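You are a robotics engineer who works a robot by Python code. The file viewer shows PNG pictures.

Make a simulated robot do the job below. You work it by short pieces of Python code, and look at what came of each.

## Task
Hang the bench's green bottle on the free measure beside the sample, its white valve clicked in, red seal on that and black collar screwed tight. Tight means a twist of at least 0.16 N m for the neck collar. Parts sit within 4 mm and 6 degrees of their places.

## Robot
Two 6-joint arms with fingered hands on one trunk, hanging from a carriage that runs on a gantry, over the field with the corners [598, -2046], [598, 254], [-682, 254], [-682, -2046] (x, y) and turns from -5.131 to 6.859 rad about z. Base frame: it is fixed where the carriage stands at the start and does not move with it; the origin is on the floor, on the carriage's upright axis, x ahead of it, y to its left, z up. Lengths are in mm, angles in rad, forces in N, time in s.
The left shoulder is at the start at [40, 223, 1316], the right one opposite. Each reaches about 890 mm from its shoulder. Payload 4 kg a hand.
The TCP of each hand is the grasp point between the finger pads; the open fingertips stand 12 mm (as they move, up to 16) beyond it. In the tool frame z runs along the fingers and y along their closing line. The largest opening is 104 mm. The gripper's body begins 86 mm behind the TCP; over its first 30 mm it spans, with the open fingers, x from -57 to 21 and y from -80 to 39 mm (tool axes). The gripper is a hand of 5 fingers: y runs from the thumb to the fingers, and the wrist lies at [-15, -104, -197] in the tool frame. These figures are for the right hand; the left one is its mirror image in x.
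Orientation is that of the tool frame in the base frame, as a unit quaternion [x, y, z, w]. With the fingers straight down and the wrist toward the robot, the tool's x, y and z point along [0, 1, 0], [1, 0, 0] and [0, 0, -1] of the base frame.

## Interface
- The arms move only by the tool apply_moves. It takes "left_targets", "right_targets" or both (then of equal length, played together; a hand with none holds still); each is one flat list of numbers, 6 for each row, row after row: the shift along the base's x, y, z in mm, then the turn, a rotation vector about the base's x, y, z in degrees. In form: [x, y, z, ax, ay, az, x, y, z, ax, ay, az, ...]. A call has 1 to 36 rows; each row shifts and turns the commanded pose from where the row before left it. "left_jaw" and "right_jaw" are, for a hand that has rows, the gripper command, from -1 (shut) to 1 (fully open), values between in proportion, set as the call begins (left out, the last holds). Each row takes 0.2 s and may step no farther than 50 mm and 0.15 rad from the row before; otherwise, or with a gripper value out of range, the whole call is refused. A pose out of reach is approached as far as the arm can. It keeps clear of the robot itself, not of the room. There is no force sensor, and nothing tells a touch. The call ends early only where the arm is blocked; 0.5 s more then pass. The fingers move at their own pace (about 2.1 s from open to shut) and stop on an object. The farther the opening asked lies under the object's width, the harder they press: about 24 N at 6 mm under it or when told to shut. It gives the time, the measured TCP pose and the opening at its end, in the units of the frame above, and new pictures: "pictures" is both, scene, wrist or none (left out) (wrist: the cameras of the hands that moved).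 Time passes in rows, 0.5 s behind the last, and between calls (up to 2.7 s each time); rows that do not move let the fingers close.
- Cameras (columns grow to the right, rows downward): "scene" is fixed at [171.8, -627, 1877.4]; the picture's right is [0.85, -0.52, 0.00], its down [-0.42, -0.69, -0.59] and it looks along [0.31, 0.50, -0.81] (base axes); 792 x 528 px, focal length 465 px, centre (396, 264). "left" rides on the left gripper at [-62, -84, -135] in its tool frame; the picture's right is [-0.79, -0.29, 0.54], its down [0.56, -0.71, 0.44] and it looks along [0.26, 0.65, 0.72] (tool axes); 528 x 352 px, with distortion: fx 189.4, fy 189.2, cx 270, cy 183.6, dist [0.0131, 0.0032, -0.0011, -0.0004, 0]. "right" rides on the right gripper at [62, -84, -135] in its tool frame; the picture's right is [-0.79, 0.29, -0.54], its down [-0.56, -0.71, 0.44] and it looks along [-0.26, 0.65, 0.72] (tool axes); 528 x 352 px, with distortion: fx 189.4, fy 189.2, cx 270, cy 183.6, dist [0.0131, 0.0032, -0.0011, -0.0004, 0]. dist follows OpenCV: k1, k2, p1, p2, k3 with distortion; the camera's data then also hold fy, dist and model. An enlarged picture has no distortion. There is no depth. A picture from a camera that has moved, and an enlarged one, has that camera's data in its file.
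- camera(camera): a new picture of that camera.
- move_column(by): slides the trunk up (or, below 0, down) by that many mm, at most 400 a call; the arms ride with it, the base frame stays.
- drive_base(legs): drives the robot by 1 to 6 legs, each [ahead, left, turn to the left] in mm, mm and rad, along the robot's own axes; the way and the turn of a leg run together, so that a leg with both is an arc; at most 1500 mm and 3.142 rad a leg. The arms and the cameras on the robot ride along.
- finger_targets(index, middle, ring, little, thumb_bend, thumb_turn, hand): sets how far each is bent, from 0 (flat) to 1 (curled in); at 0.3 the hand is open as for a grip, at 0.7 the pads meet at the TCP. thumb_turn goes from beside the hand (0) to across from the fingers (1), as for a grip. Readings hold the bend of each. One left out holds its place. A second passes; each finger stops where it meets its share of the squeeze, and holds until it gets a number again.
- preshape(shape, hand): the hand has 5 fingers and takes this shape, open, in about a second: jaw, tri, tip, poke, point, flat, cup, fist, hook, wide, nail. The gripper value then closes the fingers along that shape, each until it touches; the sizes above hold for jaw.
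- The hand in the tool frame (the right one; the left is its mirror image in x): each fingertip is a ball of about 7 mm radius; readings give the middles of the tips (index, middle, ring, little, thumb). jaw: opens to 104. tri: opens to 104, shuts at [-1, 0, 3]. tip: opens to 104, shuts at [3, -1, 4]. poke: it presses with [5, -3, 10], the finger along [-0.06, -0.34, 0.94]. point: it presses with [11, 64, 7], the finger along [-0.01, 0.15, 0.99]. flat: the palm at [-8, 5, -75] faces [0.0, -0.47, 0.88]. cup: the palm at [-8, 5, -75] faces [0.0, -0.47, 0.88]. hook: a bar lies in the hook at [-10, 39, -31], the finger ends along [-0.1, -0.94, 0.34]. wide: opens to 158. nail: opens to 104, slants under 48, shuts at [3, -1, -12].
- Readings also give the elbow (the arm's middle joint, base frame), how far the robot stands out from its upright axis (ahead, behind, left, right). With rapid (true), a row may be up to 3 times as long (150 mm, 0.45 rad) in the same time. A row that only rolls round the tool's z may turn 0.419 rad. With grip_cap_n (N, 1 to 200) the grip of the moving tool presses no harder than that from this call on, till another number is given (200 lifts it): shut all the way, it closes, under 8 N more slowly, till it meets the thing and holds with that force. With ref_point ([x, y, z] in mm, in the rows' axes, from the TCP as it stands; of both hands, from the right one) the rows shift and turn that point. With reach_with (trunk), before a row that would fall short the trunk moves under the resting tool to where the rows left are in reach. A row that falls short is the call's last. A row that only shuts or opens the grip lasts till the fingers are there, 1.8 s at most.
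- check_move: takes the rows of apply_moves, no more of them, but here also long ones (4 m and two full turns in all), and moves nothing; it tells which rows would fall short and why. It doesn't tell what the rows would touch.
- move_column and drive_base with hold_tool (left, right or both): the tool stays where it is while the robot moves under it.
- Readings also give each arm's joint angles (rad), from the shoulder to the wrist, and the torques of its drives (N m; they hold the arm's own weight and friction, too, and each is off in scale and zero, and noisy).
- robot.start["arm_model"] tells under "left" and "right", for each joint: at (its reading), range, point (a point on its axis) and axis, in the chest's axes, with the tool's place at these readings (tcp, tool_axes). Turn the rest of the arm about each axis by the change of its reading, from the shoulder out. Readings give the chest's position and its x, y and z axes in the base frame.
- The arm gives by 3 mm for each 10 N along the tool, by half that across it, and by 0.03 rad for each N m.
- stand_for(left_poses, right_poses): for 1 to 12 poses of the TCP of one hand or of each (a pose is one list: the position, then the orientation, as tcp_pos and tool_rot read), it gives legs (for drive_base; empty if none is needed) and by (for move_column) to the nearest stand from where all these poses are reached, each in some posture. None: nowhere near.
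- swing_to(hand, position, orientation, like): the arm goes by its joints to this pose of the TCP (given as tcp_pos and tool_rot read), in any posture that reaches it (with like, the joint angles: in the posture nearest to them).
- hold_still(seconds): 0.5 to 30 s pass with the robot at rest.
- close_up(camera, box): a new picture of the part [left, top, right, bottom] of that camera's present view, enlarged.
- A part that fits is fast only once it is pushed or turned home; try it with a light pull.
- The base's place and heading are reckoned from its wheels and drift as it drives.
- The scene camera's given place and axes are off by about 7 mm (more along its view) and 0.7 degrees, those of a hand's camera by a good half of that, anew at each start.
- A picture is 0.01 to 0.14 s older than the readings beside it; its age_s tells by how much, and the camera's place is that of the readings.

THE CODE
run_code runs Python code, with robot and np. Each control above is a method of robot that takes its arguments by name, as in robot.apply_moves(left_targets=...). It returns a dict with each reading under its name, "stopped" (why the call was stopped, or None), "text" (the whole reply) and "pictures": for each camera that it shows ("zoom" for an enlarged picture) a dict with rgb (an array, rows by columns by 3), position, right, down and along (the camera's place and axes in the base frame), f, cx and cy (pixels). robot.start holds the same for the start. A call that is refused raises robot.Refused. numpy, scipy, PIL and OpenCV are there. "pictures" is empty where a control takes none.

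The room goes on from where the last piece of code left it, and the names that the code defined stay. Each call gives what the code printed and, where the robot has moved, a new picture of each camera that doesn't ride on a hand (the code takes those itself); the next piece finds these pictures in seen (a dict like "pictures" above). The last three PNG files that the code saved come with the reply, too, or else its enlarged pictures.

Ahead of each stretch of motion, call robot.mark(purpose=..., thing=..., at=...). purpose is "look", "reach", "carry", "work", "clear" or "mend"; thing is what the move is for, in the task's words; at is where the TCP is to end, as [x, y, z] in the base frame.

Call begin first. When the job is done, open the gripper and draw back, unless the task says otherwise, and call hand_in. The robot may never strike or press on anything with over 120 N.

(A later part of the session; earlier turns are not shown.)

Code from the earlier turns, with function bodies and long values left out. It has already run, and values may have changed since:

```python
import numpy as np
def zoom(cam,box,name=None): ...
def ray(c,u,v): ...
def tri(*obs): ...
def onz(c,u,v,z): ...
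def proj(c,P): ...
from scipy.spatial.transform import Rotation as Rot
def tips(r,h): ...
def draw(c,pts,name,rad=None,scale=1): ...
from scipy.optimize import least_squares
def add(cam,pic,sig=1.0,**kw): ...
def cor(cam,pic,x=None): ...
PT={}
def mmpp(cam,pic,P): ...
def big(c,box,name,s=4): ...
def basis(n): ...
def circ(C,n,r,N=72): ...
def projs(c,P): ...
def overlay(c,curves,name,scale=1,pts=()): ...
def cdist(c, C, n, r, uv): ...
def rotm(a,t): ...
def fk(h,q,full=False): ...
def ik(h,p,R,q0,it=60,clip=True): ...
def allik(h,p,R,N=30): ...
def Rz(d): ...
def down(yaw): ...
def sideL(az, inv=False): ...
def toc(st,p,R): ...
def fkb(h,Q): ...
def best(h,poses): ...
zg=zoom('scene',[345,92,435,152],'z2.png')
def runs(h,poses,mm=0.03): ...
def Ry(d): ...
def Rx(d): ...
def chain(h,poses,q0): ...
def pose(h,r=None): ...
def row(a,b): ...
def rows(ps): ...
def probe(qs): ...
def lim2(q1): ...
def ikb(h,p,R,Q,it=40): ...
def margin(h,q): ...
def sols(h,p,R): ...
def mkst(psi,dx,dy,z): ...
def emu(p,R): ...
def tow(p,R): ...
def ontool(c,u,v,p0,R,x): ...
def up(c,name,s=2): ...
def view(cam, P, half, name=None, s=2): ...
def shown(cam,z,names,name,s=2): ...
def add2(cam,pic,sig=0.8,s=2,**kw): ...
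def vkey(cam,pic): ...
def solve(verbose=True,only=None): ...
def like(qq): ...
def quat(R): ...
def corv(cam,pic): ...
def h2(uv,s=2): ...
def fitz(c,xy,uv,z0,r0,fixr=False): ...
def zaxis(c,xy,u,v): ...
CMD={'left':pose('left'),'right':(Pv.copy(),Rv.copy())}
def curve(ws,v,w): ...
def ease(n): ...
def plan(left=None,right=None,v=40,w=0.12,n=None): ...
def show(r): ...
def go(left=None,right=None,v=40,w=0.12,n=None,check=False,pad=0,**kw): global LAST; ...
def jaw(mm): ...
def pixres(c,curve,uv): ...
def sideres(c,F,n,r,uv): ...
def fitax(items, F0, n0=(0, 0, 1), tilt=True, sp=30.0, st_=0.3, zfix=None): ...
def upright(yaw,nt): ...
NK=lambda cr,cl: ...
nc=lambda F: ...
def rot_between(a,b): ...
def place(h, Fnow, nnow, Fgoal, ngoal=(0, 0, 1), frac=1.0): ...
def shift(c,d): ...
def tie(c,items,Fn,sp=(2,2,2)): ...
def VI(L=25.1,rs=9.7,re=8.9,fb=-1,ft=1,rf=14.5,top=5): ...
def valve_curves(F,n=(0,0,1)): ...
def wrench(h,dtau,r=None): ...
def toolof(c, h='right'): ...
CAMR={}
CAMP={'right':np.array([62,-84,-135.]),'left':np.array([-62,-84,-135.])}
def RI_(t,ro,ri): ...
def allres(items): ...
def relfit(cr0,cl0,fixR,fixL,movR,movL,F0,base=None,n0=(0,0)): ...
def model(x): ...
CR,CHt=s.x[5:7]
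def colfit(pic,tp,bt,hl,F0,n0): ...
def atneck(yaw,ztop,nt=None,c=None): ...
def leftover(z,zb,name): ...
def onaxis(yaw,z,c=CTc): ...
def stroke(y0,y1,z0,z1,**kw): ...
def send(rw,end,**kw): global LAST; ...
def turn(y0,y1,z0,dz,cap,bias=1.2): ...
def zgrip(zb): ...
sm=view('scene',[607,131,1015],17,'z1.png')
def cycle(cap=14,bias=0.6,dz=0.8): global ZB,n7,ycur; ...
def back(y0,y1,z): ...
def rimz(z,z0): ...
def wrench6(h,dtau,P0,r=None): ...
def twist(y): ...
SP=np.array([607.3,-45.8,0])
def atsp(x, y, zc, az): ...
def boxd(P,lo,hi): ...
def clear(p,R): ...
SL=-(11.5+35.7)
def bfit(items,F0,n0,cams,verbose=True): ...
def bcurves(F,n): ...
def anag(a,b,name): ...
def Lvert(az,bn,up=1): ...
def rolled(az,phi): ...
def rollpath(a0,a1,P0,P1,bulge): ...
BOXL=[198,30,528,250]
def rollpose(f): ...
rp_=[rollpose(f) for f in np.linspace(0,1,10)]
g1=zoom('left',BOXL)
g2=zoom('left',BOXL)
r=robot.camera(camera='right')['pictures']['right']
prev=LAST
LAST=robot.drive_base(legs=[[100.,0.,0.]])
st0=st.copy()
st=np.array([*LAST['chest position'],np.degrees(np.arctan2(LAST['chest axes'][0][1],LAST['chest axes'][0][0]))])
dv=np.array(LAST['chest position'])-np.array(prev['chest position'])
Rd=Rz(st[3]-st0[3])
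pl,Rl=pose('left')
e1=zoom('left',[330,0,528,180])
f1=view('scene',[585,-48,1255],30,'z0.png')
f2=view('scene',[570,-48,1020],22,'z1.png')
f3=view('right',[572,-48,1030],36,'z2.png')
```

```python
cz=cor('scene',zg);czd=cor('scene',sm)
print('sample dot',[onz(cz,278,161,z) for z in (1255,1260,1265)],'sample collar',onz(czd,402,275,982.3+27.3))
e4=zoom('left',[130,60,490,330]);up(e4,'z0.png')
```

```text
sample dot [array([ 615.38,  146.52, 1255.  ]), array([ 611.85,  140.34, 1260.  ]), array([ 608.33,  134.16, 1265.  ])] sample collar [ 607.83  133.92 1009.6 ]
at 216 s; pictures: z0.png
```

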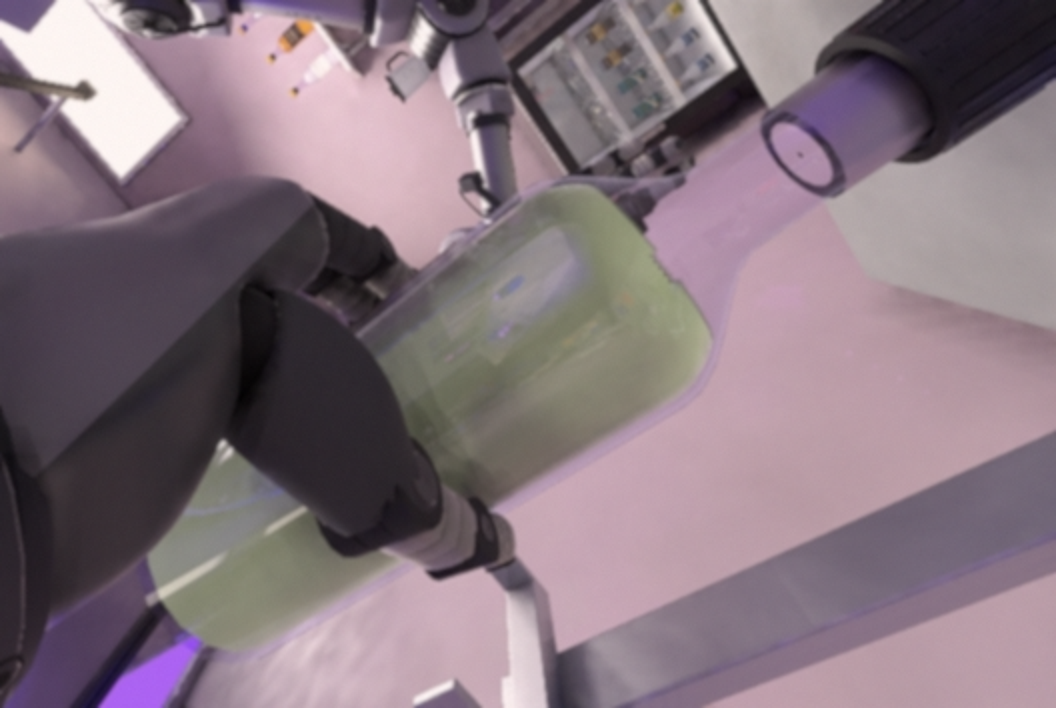

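```python
cams=[cor('scene',f1),cor('scene',f2),cor('right',f3),cor('left',e1),cor('left',e4)]
items=[(0,None,None,[(50,200),(55,330),(424,190),(400,430)]),
(1,0,CR,[(228,415),(160,396),(300,390)]),(1,-CHt,CR,[(128,255),(336,258),(230,327)]),(1,None,14.5,[(157,220),(313,220)]),
(2,0,CR,h2([(265,183),(310,252),(405,328)])),(2,-CHt,CR,h2([(365,14),(521,180)])),(2,None,14.5,h2([(395,18),(540,118)])),
(3,0,CR,h2([(830,148),(930,180),(976,265)])),(3,-CHt,CR,h2([(566,330),(720,477)])),(3,SL,14.5,h2([(484,420),(590,529)])),
(4,None,None,h2([(520,497),(660,420),(300,622),(440,255)]))]
F,n,cs=bfit(items,[537,-48,1023],np.array([0,0,-1.]),cams)
print(n)
for k,o,r_,uv in items: print(k,o,allres([(cs[k],F,n,o,39.3 if r_ is None else r_,uv)]).round(1))
print('dot pred',proj(cs[0],F-282.7*n))
overlay(cs[0],bcurves(F,n),'z0.png',1,[F-282.7*n]);overlay(cs[1],bcurves(F,n),'z1.png',1,[[607.3,-45.7,1013.3]]);overlay(cs[2],bcurves(F,n),'z2.png',2,[[607.3,-45.7,1013.3]])
```

```text
F [ 531.33  -46.73 1022.07] tilt [-1.54  1.12] R 39.0 cams [ 0.1  -0.06 -0.    0.51 -0.69 -0.44 -0.68 -0.01  0.24  0.43  1.18  0.18 -0.41 -0.13  0.01] rms 1.01
[-0.03  0.02 -1.  ]
0 None [ 1.5 -3.1 -0.8 -1.1]
1 0 [ 0. -2.  2.]
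1 -27.288493075377367 [-0.9 -0.8  0.4]
1 None [-0.  3.]
2 0 [-0.2  2.  -0.1]
2 -27.288493075377367 [0.3 1.2]
2 None [0.5 2. ]
3 0 [ 0.8 -0.8  0.8]
3 -27.288493075377367 [0.1 1.2]
3 -47.2 [ 0.3 -0.5]
4 None [-0.8  0.5 -0.9 -0.6]
dot pred [238.99 173.85]
at 216 s; pictures: z0.png, z1.png, z2.png
```

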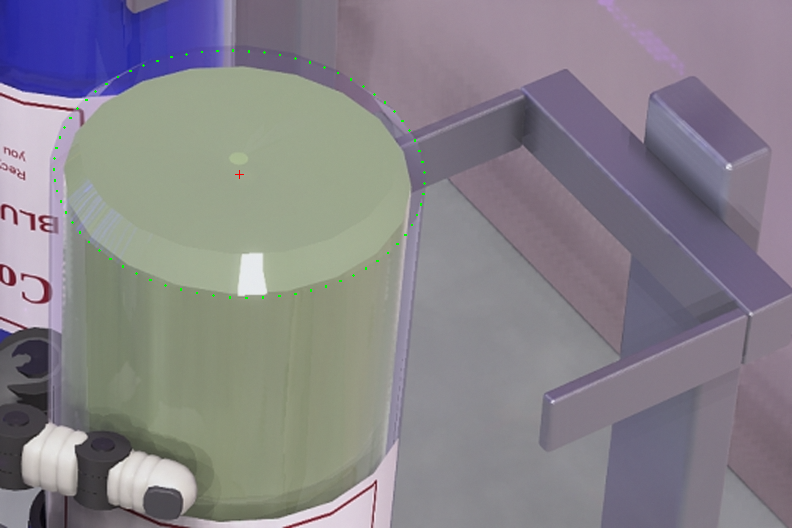

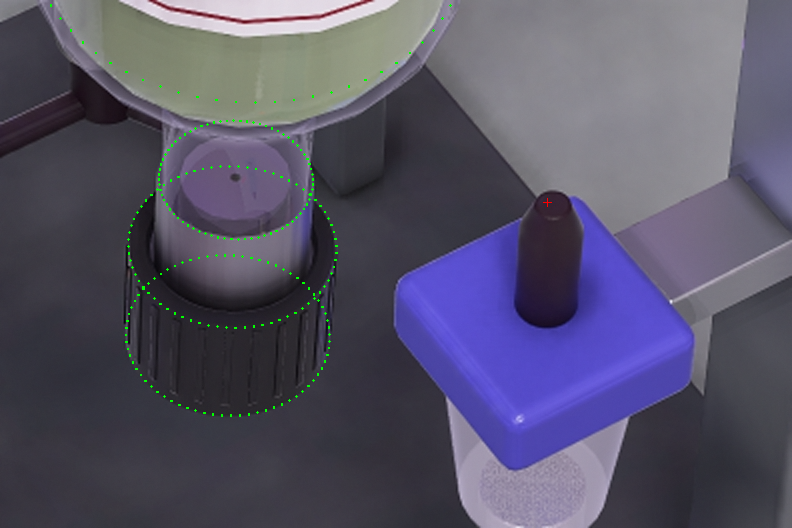

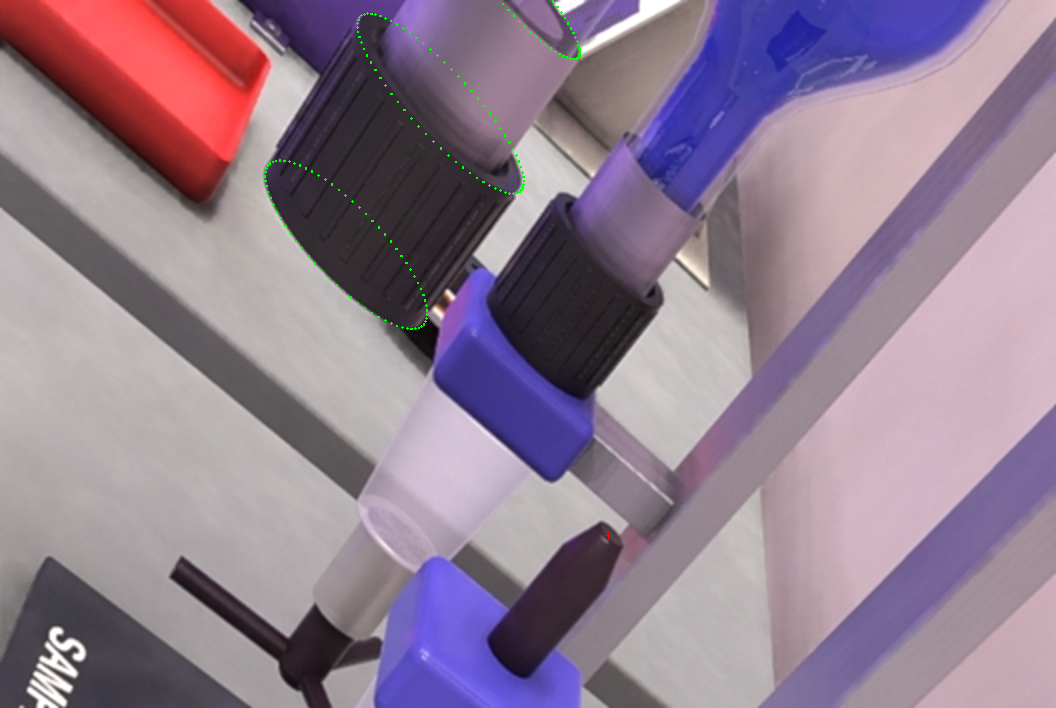

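```python
pr_=robot.camera(camera='right')['pictures']['right'];pl_=robot.camera(camera='left')['pictures']['left'];ps_=robot.camera(camera='scene')['pictures']['scene']
up(pr_,'z0.png');up(pl_,'z1.png')
z=zoom('scene',[330,40,690,280],'z2.png');print(proj(cor('scene',ps_),F),proj(cor('scene',ps_),F-283*n))
```

```text
[390.3  250.06] [395.23 155.63]
at 216 s; pictures: z0.png, z1.png, z2.png
```

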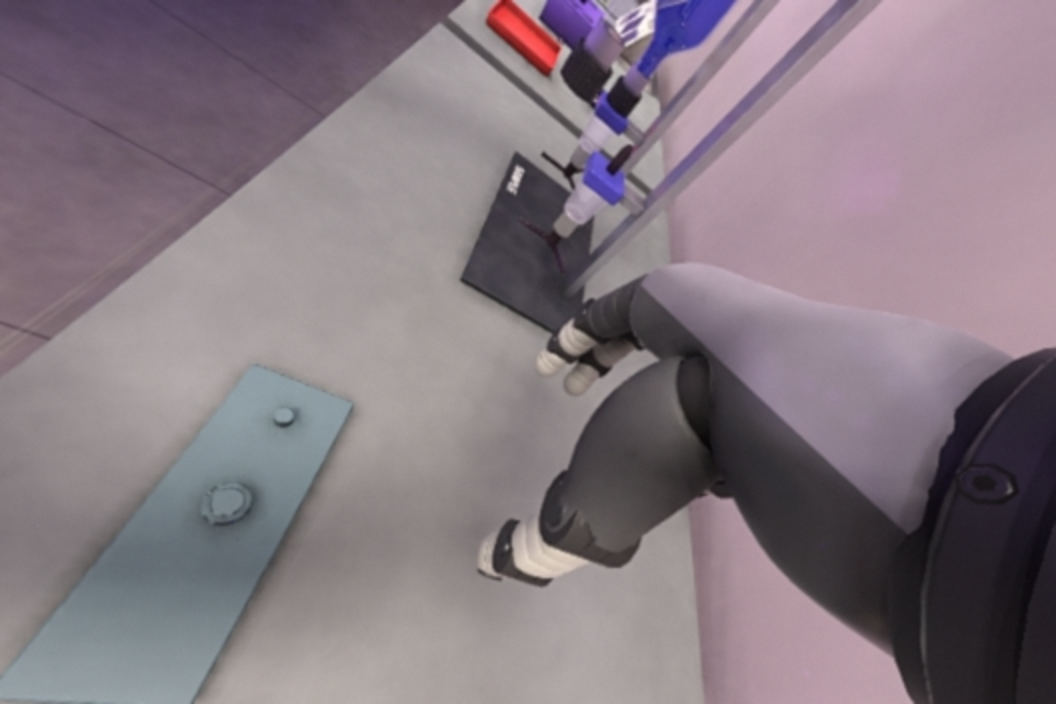

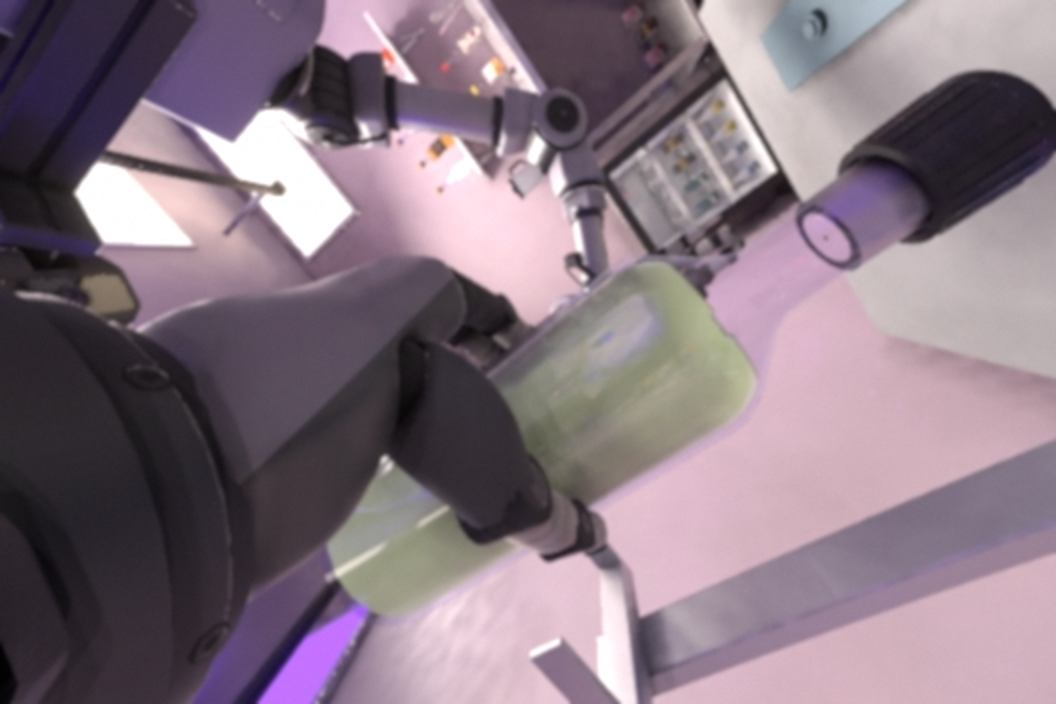

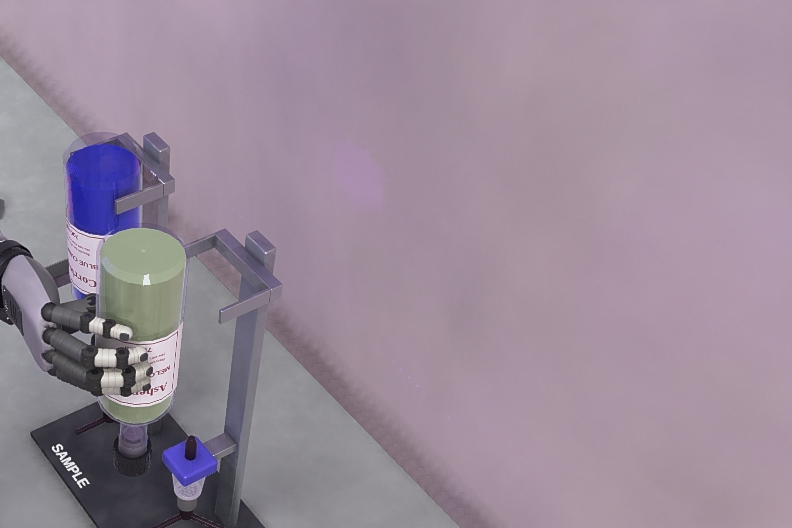

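```python
FS=np.array([607.8,134,982.3]);dn=np.array([0,0,-1.])
za=view('scene',[607.8,134,1250],35);overlay(cor('scene',za),bcurves(FS,dn),'z0.png',1,[FS-282.7*dn])
up(za,'z1.png',1)
zb=view('scene',F-270*n,30,'z2.png')
print({k:np.round(v,1) for k,v in PT.items()})
```

```text
{'bl1': array([583.7, -25.7, 976.8]), 'bl3': array([627.8, -67.6, 982.8]), 'btop': array([ 540.4, -240.1, 1074. ]), 'collar': array([ 451. , -539.8,  830.3]), 'pc1': array([ 486.1, -326.1,  805.9]), 'pc2': array([ 408.4, -326.5,  805.8]), 'pc3': array([ 407.6, -524. ,  805.9]), 'pc4': array([ 485.9, -524.7,  805.9]), 'peg1': array([ 447.5, -359.8,  816.8]), 'peg2': array([ 447.4, -425. ,  816.6]), 'post': array([ 672.8,  -44.6, 1254.4]), 'sc1': array([ 528.3, -124.6,  809.8]), 'sc2': array([ 705. , -125.7,  809.9]), 'sc3': array([527.9, 211.5, 810. ]), 'seal': array([ 355.3, -419.1,  805.1]), 'spike': array([ 607.3,  -45.5, 1013. ]), 'st1': array([557.5, -45.5, 870.4]), 'st2': array([631.8, -89.4, 870.6]), 'valve': array([ 442.9, -256.4,  833. ]), 'fL': array([ 595.8,   -4.4, 1244.8]), 'fLb': array([ 595.3,   -4.8, 1230.1]), 'fLk': array([ 663.1,   -1.6, 1244.8]), 'fR': array([ 595.9,  -92.9, 1244.8]), 'fRb': array([ 595.5,  -93.5, 1230. ]), 'fRk': array([ 649.8,  -93.4, 1244.7]), 'pR': array([ 665.4,  -61.9, 1257.6])}
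at 216 s; pictures: z0.png, z1.png, z2.png
```

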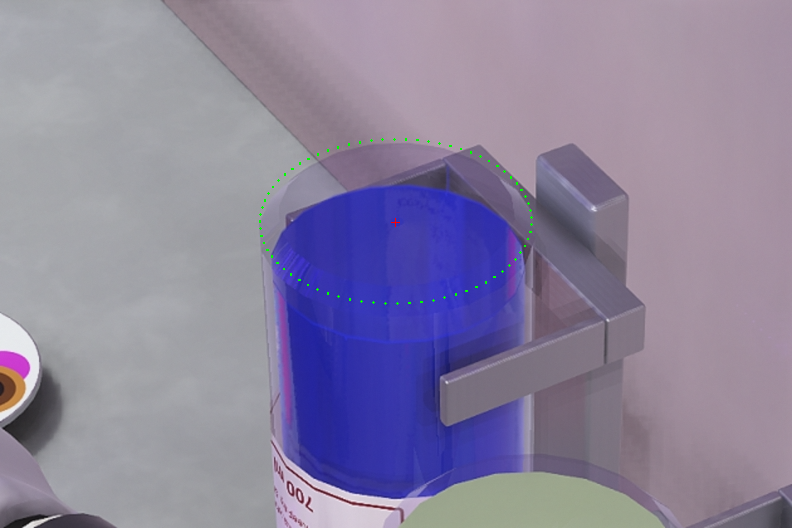

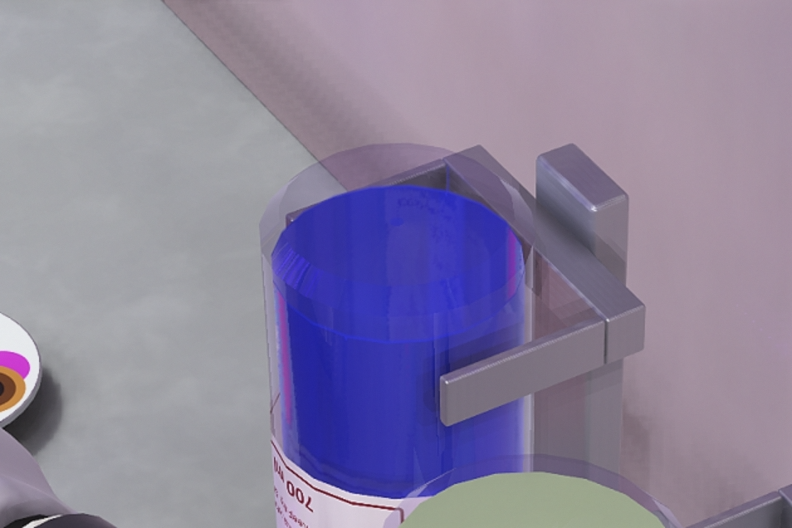

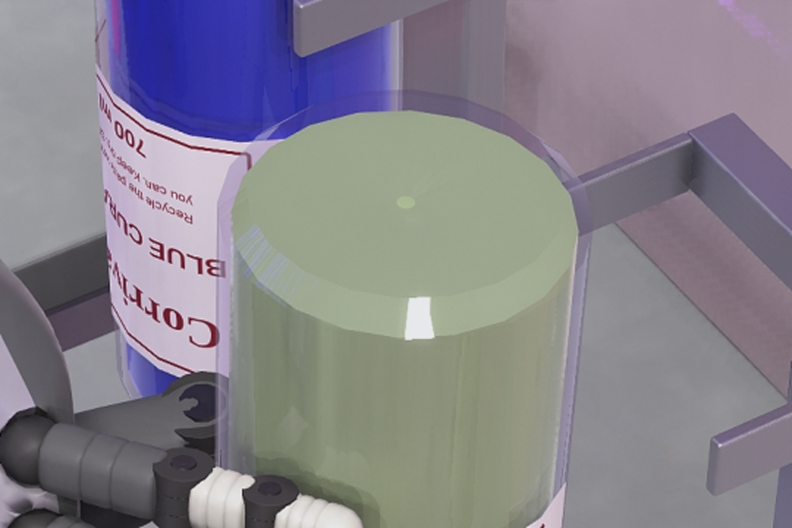

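```python
ca=cor('scene',za)
# calibrate base offset on the sample
for off in (-283.6,-282.6,-281.6,-280.6):
    print(off,allres([(ca,FS,dn,off,39,[(395,143),(340,153),(290,184),(450,150)])]).round(1))
cb=cor('scene',zb)
for off in (-281.6,):
  for usedot in (0,1):
    its=items+[(5,off,39,[(405,89),(350,92),(470,96),(280,118),(530,121)])]+([(5,-282.7,1.8,[(396,203),(415,203),(405,196),(405,209)])] if usedot else [])
    F2,n2_,cs2=bfit(its,F,n,cams+[cb]);print(n2_,allres([(cs2[5],F2,n2_,o,r_,uv) for k,o,r_,uv in its[len(items):]]).round(1))
    p,R=pose('left',LAST);t_=(p[2]-F2[2])/-n2_[2];print('axis at TCP height in tool',R.T@(F2-t_*n2_-p),'n in tool',R.T@n2_)
```

```text
-283.6 [ 4.2  6.5 11.   4.5]
-282.6 [1.2 3.5 8.6 1.6]
-281.6 [-1.8  0.6  6.3 -1.3]
-280.6 [-4.7 -2.3  3.8 -4.1]
F [ 531.38  -46.89 1022.62] tilt [-1.65  0.96] R 39.0 cams [ 0.14 -0.05 -0.    0.75 -0.53 -0.26 -0.6   0.08  0.73  0.52  1.02  0.68 -0.06  0.13 -0.   -0.83 -0.44 -2.02] rms 1.02
[-0.03  0.02 -1.  ] [ 1.4 -0.2 -0.5 -0.2 -0.3]
axis at TCP height in tool [-0.01  0.86 -3.29] n in tool [-1.    0.   -0.03]
F [ 531.6   -47.16 1022.64] tilt [-1.53  0.82] R 39.0 cams [-0.18  0.18  0.01  0.93 -0.69 -0.29 -0.41  0.06  0.68  0.68  0.83  0.71 -0.11  0.17  0.   -0.7  -0.55 -1.82] rms 1.07
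[-0.03  0.01 -1.  ] [ 1.2  0.1 -1.3  1.1 -1.8 -1.9 -0.  -1.3 -0.5]
axis at TCP height in tool [-0.02  0.82 -3.51] n in tool [-1.    0.01 -0.03]
at 216 s; pictures: none, as the robot has not moved
```

```python
TIP=np.array([607.3,-45.7,1013.3])
def bfit2(items,F0,n0,cams,grp,pts=(),sig=None,verbose=True):
    a,b,n0=basis(n0);G=max(grp)+1;sig=np.repeat(sig if sig is not None else np.ones(G),3)
    def model(x):
        F=np.array(F0)+x[:3];n=n0+x[3]*a+x[4]*b;n/=np.linalg.norm(n);cs=[shift(c,x[5+3*g:8+3*g]) for g,c in zip(grp,cams)]
        return [(cs[k],F,n,o,(39.2 if r is None else r),uv) for k,o,r,uv in items],F,n,cs
    def res(x):
        it,F,n,cs=model(x)
        rr=[allres([i])*min(1,(np.linalg.norm(F-i[0]['position'])/i[0]['f'])/0.3) for i in it]
        rp=[(proj(cs[k],P)-uv)*min(1,(np.linalg.norm(P-cs[k]['position'])/cs[k]['f'])/0.3) for k,P,uv in pts]
        return np.concatenate(rr+rp+[x[5:]/sig])
    s=least_squares(res,np.zeros(5+3*G),loss='soft_l1',x_scale=[1,1,1,.01,.01]+[1]*3*G)
    _,F,n,cs=model(s.x);cov=np.linalg.inv(s.jac.T@s.jac)
    print('F',F,'tilt',np.degrees(n[:2]),'cams',s.x[5:],'rms',np.sqrt(np.mean(s.fun**2)).round(2),'sd',np.sqrt(np.diag(cov))[:3],np.degrees(np.sqrt(np.diag(cov))[3:5]));return F,n,cs
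its=items+[(5,-282,39,[(405,89),(350,92),(470,96),(280,118),(530,121)])]
for extra in ([],[(5,-282.7,1.8,[(396,203),(415,203),(405,196),(405,209)])]):
    F2,n2_,cs2=bfit2(its+extra,F,n,cams+[cb],[0,0,1,2,2,0],[(1,TIP,(552,205)),(2,TIP,h2([(610,534)])[0])],[0.7,1.5,2])
    p,R=pose('left',LAST);t_=(p[2]-F2[2])/-n2_[2];print('axis at TCP height in tool',R.T@(F2-t_*n2_-p),'n in tool',np.degrees(R.T@n2_), 'base',F2-283*n2_)
```

```text
F [ 530.92  -45.7  1021.76] tilt [-2.19  0.51] cams [ 0.17  0.41 -0.56 -0.97 -0.15  0.26  0.3   2.9   0.22] rms 1.19 sd [0.39 0.63 0.56] [0.11 0.12]
axis at TCP height in tool [-0.02 -1.92 -3.89] n in tool [-57.26   0.94  -1.78] base [ 541.73  -48.22 1304.55]
F [ 530.95  -45.77 1021.78] tilt [-2.13  0.48] cams [ 0.19  0.44 -0.62 -0.97 -0.17  0.27  0.28  2.87  0.25] rms 1.18 sd [0.39 0.59 0.39] [0.08 0.11]
axis at TCP height in tool [-0.02 -1.84 -4.04] n in tool [-57.26   0.93  -1.71] base [ 541.45  -48.14 1304.58]
at 216 s; pictures: none, as the robot has not moved
```

```python
BF,BN=F2,n2_
print([k for k in LAST.keys()])
print(LAST['text'])
ENT=place('left',BF,BN,[607.3,-45.7,1018.5],(0,0,-1))
print(ENT[0],Rot.from_matrix(ENT[1]@CMD['left'][1].T).as_rotvec(degrees=True))
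```

```text
['stopped', 'text', 'clock', 'left_tcp_pos', 'left_tool_rot', 'left_opening', 'left_shape', 'left_bend', 'left_fingertips', 'left_joint angles', 'left_joint torques', 'left_elbow', 'right_tcp_pos', 'right_tool_rot', 'right_opening', 'right_shape', 'right_bend', 'right_fingertips', 'right_joint angles', 'right_joint torques', 'right_elbow', 'trunk travel left (down, up)', 'robot x, y, heading', 'stands out', 'chest position', 'chest axes', 'pictures']
clock: 215.7
left_tcp_pos: [539.6, -51.2, 1199.6]
left_tool_rot: [0.67, -0.231, 0.667, 0.23]
left_opening: 70.8
left_shape: jaw
left_bend: [0.45, 0.44, 0.44, 0.44, 0.41, 0.99]
left_fingertips: [[-9.3, 40.4, 4.0], [10.1, 39.5, 3.9], [30.2, 41.1, 0.4], [51.8, 40.3, -12.2], [0.0, -45.9, 3.1]]
left_joint angles: [0.698, 0.192, 0.0, 1.607, 1.784, -1.588, -2.407]
left_joint torques: [25.51, -0.01, -0.54, 9.84, 2.66, 2.68, -0.21]
left_elbow: [171.5, 66.8, 1076.3]
right_tcp_pos: [565.3, -400.2, 1008.5]
right_tool_rot: [0.085, 0.996, 0.0, -0.001]
right_opening: 80.0
right_shape: tri
right_bend: [0.4, 0.39, 0.95, 0.96, 0.39, 0.99]
right_fingertips: [[10.3, 45.6, 4.6], [-10.0, 47.4, 3.7], [-26.5, -7.2, -56.4], [-41.9, -8.8, -61.6], [0.2, -47.8, 3.4]]
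right_joint angles: [0.504, 0.524, 0.0, 1.491, -2.054, 1.684, 2.157]
right_joint torques: [14.31, 7.29, -0.1, 5.13, 1.27, -0.35, 0.07]
right_elbow: [303.3, -609.0, 1069.5]
trunk travel left (down, up): [-489.0, 311.0]
robot x, y, heading: [-13.4, -294.3, 0.293]
stands out: [650.0, 94.0, 343.0, 475.0]
chest position: [-12.9, -292.3, 1315.3]
chest axes: [[0.9567, 0.2912, -0.0007], [-0.2912, 0.9567, -0.0001], [0.0006, 0.0003, 1.0]]
[ 608.46  -50.76 1196.93] [-0.48 -2.13  0.  ]
at 216 s; pictures: none, as the robot has not moved
```

```python
ft=np.array(LAST['left_fingertips']);perr=pose('left',LAST)[0]-CMD['left'][0]
def dbox(P,lo,hi): return np.linalg.norm(np.maximum(0,np.maximum(np.array(lo)-P,P-np.array(hi))))
FR=([595.5,-93.5,1230],[650,-89,1245]);FL=([595.5,-4.4,1230],[650,0,1245])
for daz in (0,-4,-8,4):
    Dz=Rz(np.radians(daz));Fg=np.array([607.3,-45.7,1018.5]);p=Fg+Dz@(ENT[0]+perr-Fg);R=Dz@ENT[1]
    W=p+ft@R.T
    print(daz,W.round(0).tolist());print('  R',[round(min(dbox(w-[0,0,d],*FR) for d in (0,10,20,36))-7,1) for w in W],'L',[round(min(dbox(w-[0,0,d],*FL) for d in (0,10,20,36))-7,1) for w in W])
go(left=[place('left',BF,BN,[548,-45.7,1019.5],(0,0,-1)),ENT],v=12,check=True)
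```

```text
0 [[588.0, -84.0, 1187.0], [588.0, -83.0, 1206.0], [583.0, -82.0, 1226.0], [573.0, -73.0, 1247.0], [640.0, -15.0, 1197.0]]
  R [np.float64(37.2), np.float64(18.8), np.float64(7.6), np.float64(20.3), np.float64(73.5)] L [np.float64(83.9), np.float64(75.6), np.float64(71.7), np.float64(65.6), np.float64(27.4)]
-4 [[588.0, -84.0, 1187.0], [588.0, -83.0, 1206.0], [583.0, -82.0, 1226.0], [573.0, -73.0, 1247.0], [640.0, -15.0, 1197.0]]
  R [np.float64(37.2), np.float64(18.8), np.float64(7.7), np.float64(20.4), np.float64(73.5)] L [np.float64(83.9), np.float64(75.6), np.float64(71.7), np.float64(65.6), np.float64(27.4)]
-8 [[588.0, -84.0, 1187.0], [588.0, -83.0, 1206.0], [583.0, -82.0, 1226.0], [573.0, -73.0, 1247.0], [640.0, -15.0, 1197.0]]
  R [np.float64(37.2), np.float64(18.8), np.float64(7.7), np.float64(20.4), np.float64(73.5)] L [np.float64(83.9), np.float64(75.6), np.float64(71.6), np.float64(65.6), np.float64(27.4)]
4 [[588.0, -84.0, 1187.0], [588.0, -83.0, 1206.0], [583.0, -82.0, 1226.0], [573.0, -74.0, 1247.0], [640.0, -15.0, 1197.0]]
  R [np.float64(37.2), np.float64(18.8), np.float64(7.6), np.float64(20.3), np.float64(73.6)] L [np.float64(84.0), np.float64(75.6), np.float64(71.7), np.float64(65.7), np.float64(27.4)]
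8 rows; every row is in reach
left fingertips at the last pose, as now bent (base frame): [[589.0, -84.0, 1187.0], [588.0, -84.0, 1206.0], [584.0, -82.0, 1226.0], [574.0, -74.0, 1247.0], [641.0, -15.0, 1197.0]]
at 216 s; pictures: scene
```

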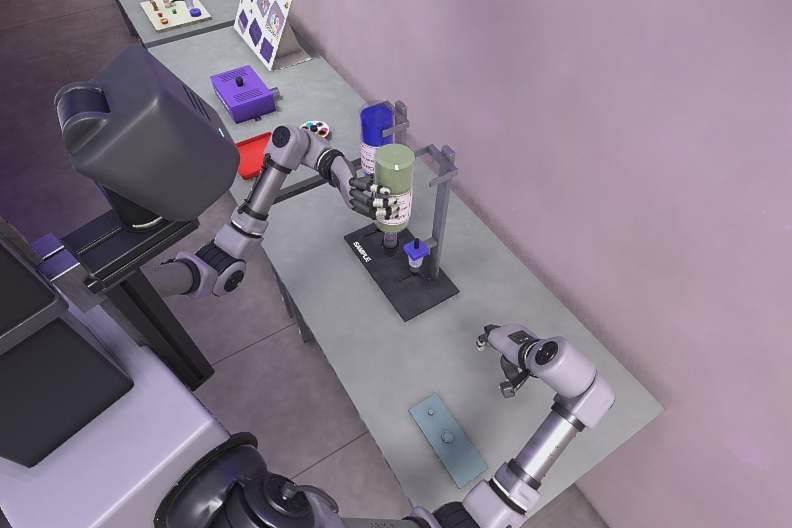

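```python
print(BOXL)
p,R=ENT;camc=p+R@np.array([-62,-84,-135]);print(camc,np.hypot(camc[0]-607.8,camc[1]-134)-39.3)
pr0,Rr0=pose('right',LAST)
view('scene',pr0+Rr0@np.array([62,-84,-135]),25,'z0.png')
pl0,Rl0=pose('left',LAST)
view('scene',pl0+Rl0@np.array([-62,-84,-135]),45,'z1.png')
```

```text
[198, 30, 528, 250]
[ 556.11   97.99 1131.7 ] 23.697337071921275
at 216 s; pictures: z0.png, z1.png
```

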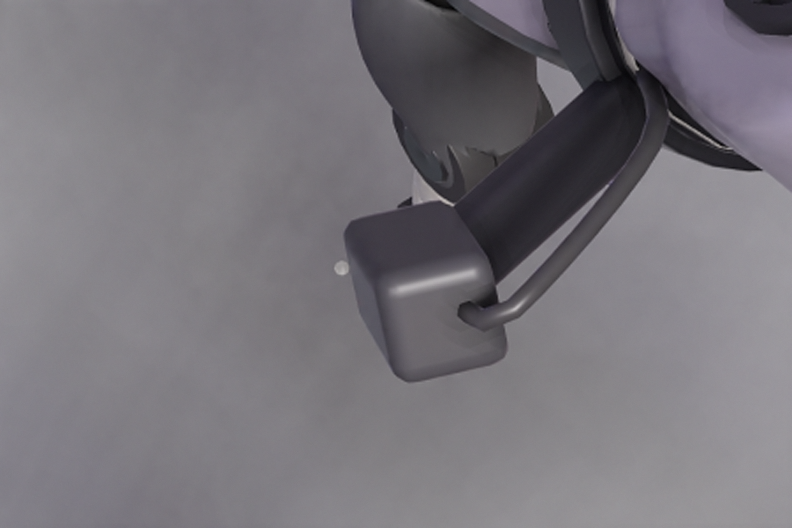

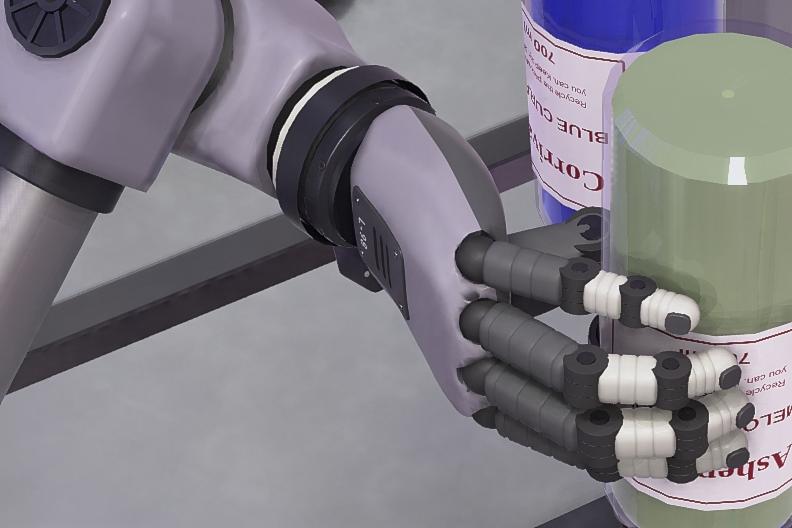

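```python
zc_=view('scene',pr0+Rr0@np.array([62,-84,-135]),25);cc=cor('scene',zc_)
Cp=pr0+Rr0@CAMP['right'];Cm=Rr0@CAMR['right']
obs={(-1,1,0):None}
def boxpts(x):
    return {(i,j,k):Cp+Cm@np.array([x[3]+i*x[0],x[4]+j*x[1],x[5]-k*x[2]]) for i in(-1,1) for j in(-1,1) for k in (0,1)}
for k,P in boxpts([12,12,24,0,0,0]).items(): print(k,proj(cc,P).round())
print(proj(cc,Cp))
```

```text
(-1, -1, 0) [293. 282.]
(-1, -1, 1) [329. 344.]
(-1, 1, 0) [411. 373.]
(-1, 1, 1) [450. 438.]
(1, -1, 0) [393. 165.]
(1, -1, 1) [432. 225.]
(1, 1, 0) [510. 257.]
(1, 1, 1) [553. 319.]
[401.87 269.47]
at 216 s; pictures: 536_zoom.png
```

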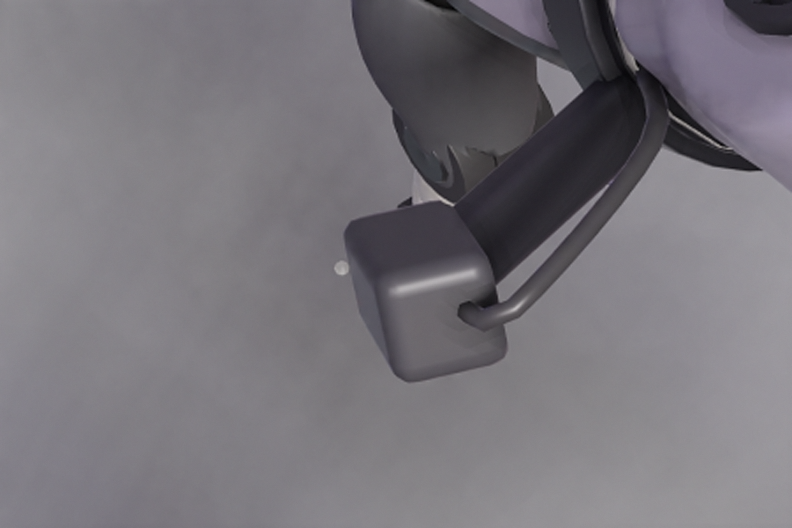

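```python
Fg=np.array([607.3,-45.7,1018.5])
for daz in (0,2,3,4,6,8):
    Dz=Rz(daz);p=Fg+Dz@(ENT[0]+perr-Fg);R=Dz@ENT[1]
    W=p+ft@R.T;Cp=p+R@CAMP['left'];Cm=R@CAMR['left']
    pts=np.array([Cp+Cm@np.array([12*np.cos(a),12*np.sin(a),-d]) for a in np.linspace(0,6.28,24) for d in (0,8,16,24,30)])
    print(daz,'cam-sample',(np.hypot(pts[:,0]-607.8,pts[:,1]-134).min()-39.3).round(1),'ring-fork',[round(float(min(dbox(w-[0,0,d],*FR) for d in (0,5,10,15,20,36)))-7,1) for w in W[1:4]])
    go(left=[(Fg+Dz@(ENT[0]-Fg),R),(Fg+Dz@(ENT[0]-Fg)-[0,0,40],R)],check=True)
```

```text
0 cam-sample 4.7 ring-fork [18.8, 7.6, 20.3]
4 rows; every row is in reach
left fingertips at the last pose, as now bent (base frame): [[589.0, -84.0, 1147.0], [588.0, -84.0, 1166.0], [584.0, -82.0, 1186.0], [574.0, -74.0, 1207.0], [641.0, -16.0, 1157.0]]
2 cam-sample 10.9 ring-fork [18.3, 6.2, 18.8]
4 rows; every row is in reach
left fingertips at the last pose, as now bent (base frame): [[590.0, -85.0, 1147.0], [590.0, -85.0, 1166.0], [585.0, -83.0, 1186.0], [575.0, -75.0, 1207.0], [640.0, -14.0, 1157.0]]
3 cam-sample 13.9 ring-fork [18.1, 5.5, 18.1]
4 rows; every row is in reach
left fingertips at the last pose, as now bent (base frame): [[591.0, -85.0, 1147.0], [590.0, -85.0, 1166.0], [586.0, -83.0, 1186.0], [576.0, -76.0, 1207.0], [639.0, -14.0, 1157.0]]
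4 cam-sample 16.9 ring-fork [17.9, 4.7, 17.4]
4 rows; every row is in reach
left fingertips at the last pose, as now bent (base frame): [[592.0, -85.0, 1147.0], [591.0, -85.0, 1166.0], [586.0, -84.0, 1186.0], [576.0, -76.0, 1207.0], [638.0, -13.0, 1157.0]]
6 cam-sample 23.0 ring-fork [17.5, 3.3, 15.9]
4 rows; every row is in reach
left fingertips at the last pose, as now bent (base frame): [[593.0, -86.0, 1147.0], [592.0, -86.0, 1166.0], [588.0, -84.0, 1186.0], [577.0, -77.0, 1207.0], [637.0, -12.0, 1157.0]]
8 cam-sample 29.1 ring-fork [17.3, 1.9, 14.4]
4 rows; every row is in reach
left fingertips at the last pose, as now bent (base frame): [[594.0, -86.0, 1147.0], [594.0, -86.0, 1166.0], [589.0, -85.0, 1186.0], [578.0, -78.0, 1207.0], [636.0, -11.0, 1157.0]]
at 216 s; pictures: scene
```

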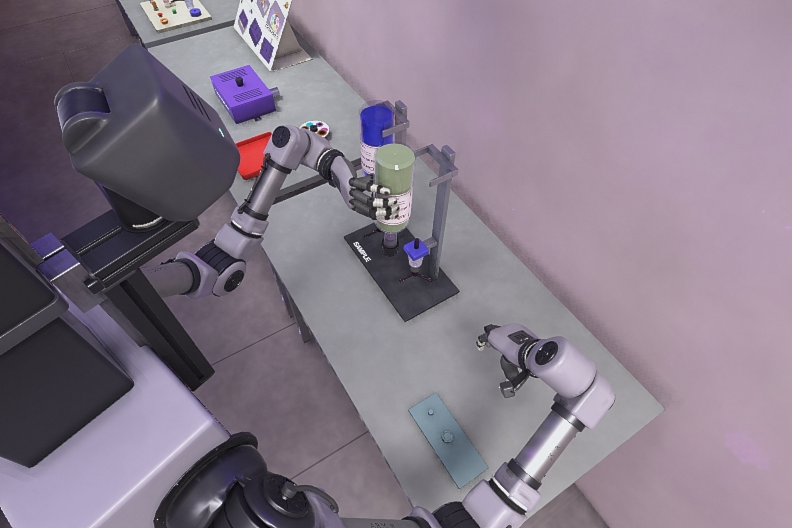

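```python
def hang(Fnow,nnow,Fgoal,daz=0,ngoal=(0,0,-1)):
    p,R=place('left',Fnow,nnow,Fgoal,ngoal);Dz=Rz(daz);Fgoal=np.array(Fgoal,float)
    return (Fgoal+Dz@(p-Fgoal),Dz@R)
MID=hang(BF,BN,[577,-45.9,1019.5],3)
robot.mark(purpose='carry',thing='green bottle',at=[float(x) for x in MID[0]])
go(left=[MID],v=9,w=0.02)
g1=view('scene',[590,-46,1265],36,'z0.png');g2=view('scene',[592,-46,1020],24,'z1.png');g3=view('right',[592,-46,1020],36,'z2.png')
```

```text
left at [ 579.6  -49.3 1197.9] err [ 1.18  1.59 -0.03] rot err [-0.18  0.11 -0.33] open 70.4 q [ 0.77  0.14  1.46  1.72 -1.56 -2.51]
right at [ 565.4 -400.1 1008.5] err [ 1.57  0.22 -1.5 ] rot err [0.01 0.11 0.23] open 80.0 q [ 0.5   0.52  1.49 -2.05  1.68  2.16]
t 217.4 stopped None chest [-12.8, -292.2, 1315.3]
at 217 s; pictures: scene, z0.png, z1.png, z2.png
```

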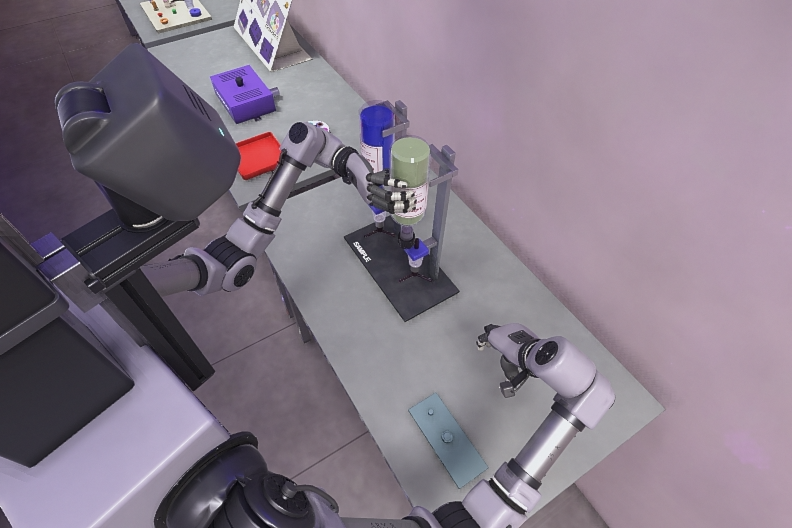

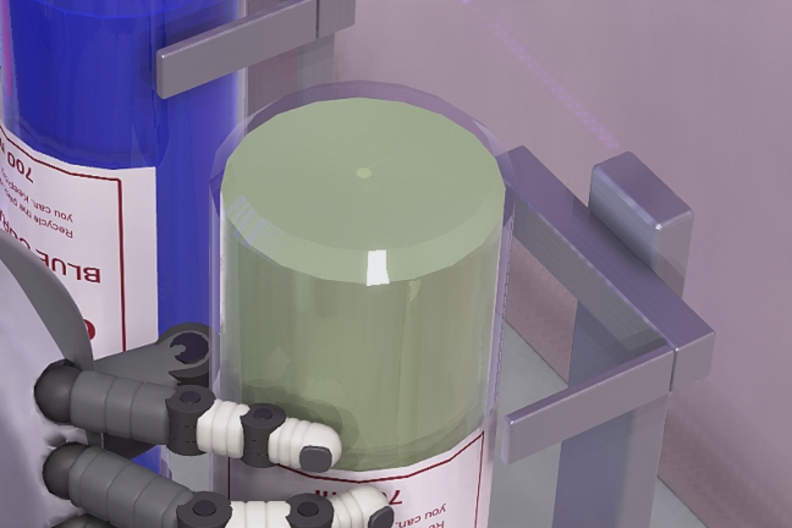

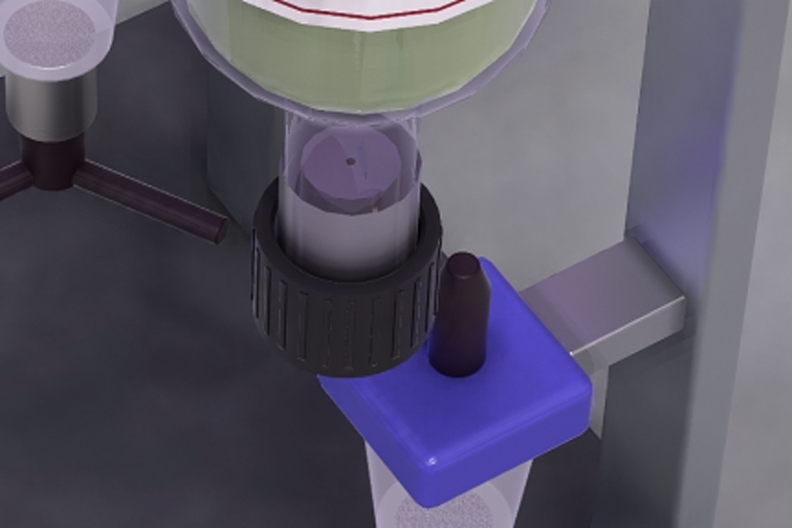

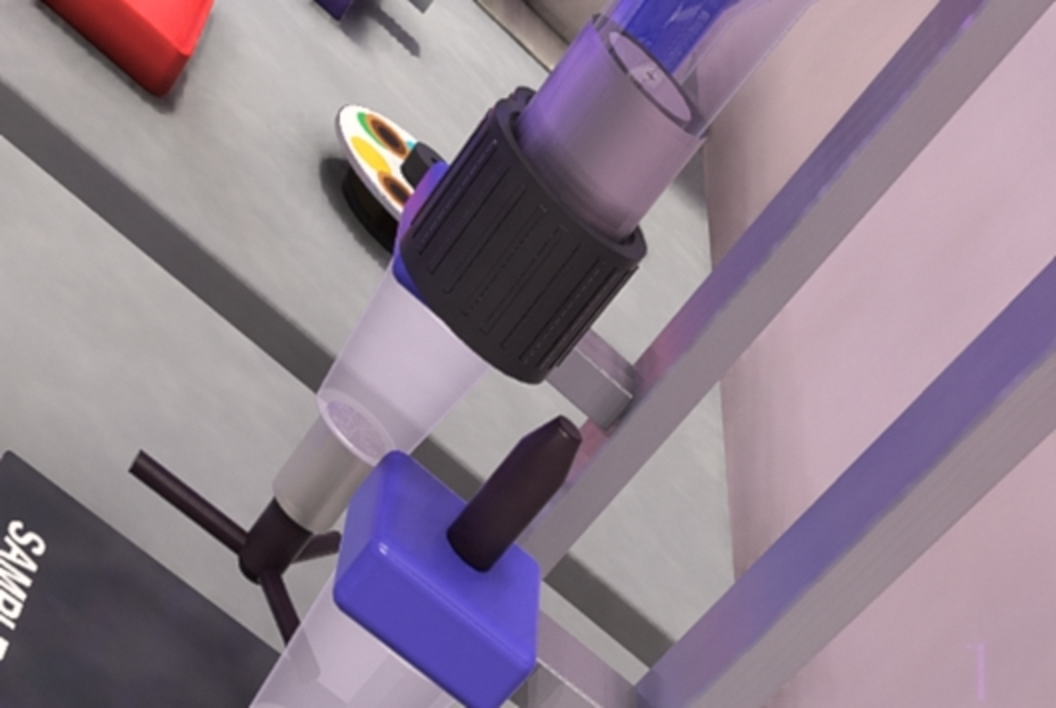

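```python
_allres=allres
def allres(items):
    out=[]
    for c,F,n,o,rad,uv in items:
        out.append(proj(c,F+o*n)-np.array(uv[0]) if rad==0 else _allres([(c,F,n,o,rad,uv)]))
    return np.concatenate(out)
g4=zoom('left',[330,20,528,152]);up(g4,'z2.png')
cm=[cor('scene',g1),cor('scene',g2),cor('right',g3)]
its=[(0,-282.7,0,[(363.5,173)]),(0,-282,39,[(362,80),(310,87),(410,87),(262,108),(462,108)]),(0,None,None,[(209,205),(212,300),(515,210),(503,350)]),
(1,0,CR,[(345,377),(290,363),(405,358)]),(1,-CHt,CR,[(253,225),(442,230),(345,290)]),(1,None,14.5,[(281,200),(421,200)]),
(2,0,CR,h2([(401,250),(450,325),(535,383)])),(2,-CHt,CR,h2([(524,87),(646,250)])),(2,None,14.5,h2([(560,65),(675,170)]))]
F3,n3,cs3=bfit2(its,[577,-45.9,1019.5],dn,cm,[0,0,1],[(1,TIP,(462.5,264.5)),(2,TIP,h2([(568,430)])[0])],[0.7,1.5])
print('valve end dot',[ (o,proj(cs3[1],F3+o*n3).round(1),((proj(cs3[2],F3+o*n3)+.5)*2).round(1)) for o in (-47.2,-49,-51)])
overlay(cs3[1],bcurves(F3,n3),'z0.png',1,[TIP]);overlay(cs3[2],bcurves(F3,n3),'z1.png',2,[TIP])
```

```text
F [ 576.14  -46.02 1019.93] tilt [-0.09  0.11] cams [-0.22  0.19 -0.03 -0.45  0.52  0.31] rms 1.53 sd [0.42 0.66 0.6 ] [0.1  0.13]
valve end dot [(-47.2, array([351., 161.]), array([651. ,  72.7])), (-49, array([351.3, 155.4]), array([658.4,  63. ])), (-51, array([351.6, 149.1]), array([666.6,  52.1]))]
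at 217 s; pictures: z2.png, z0.png, z1.png
```

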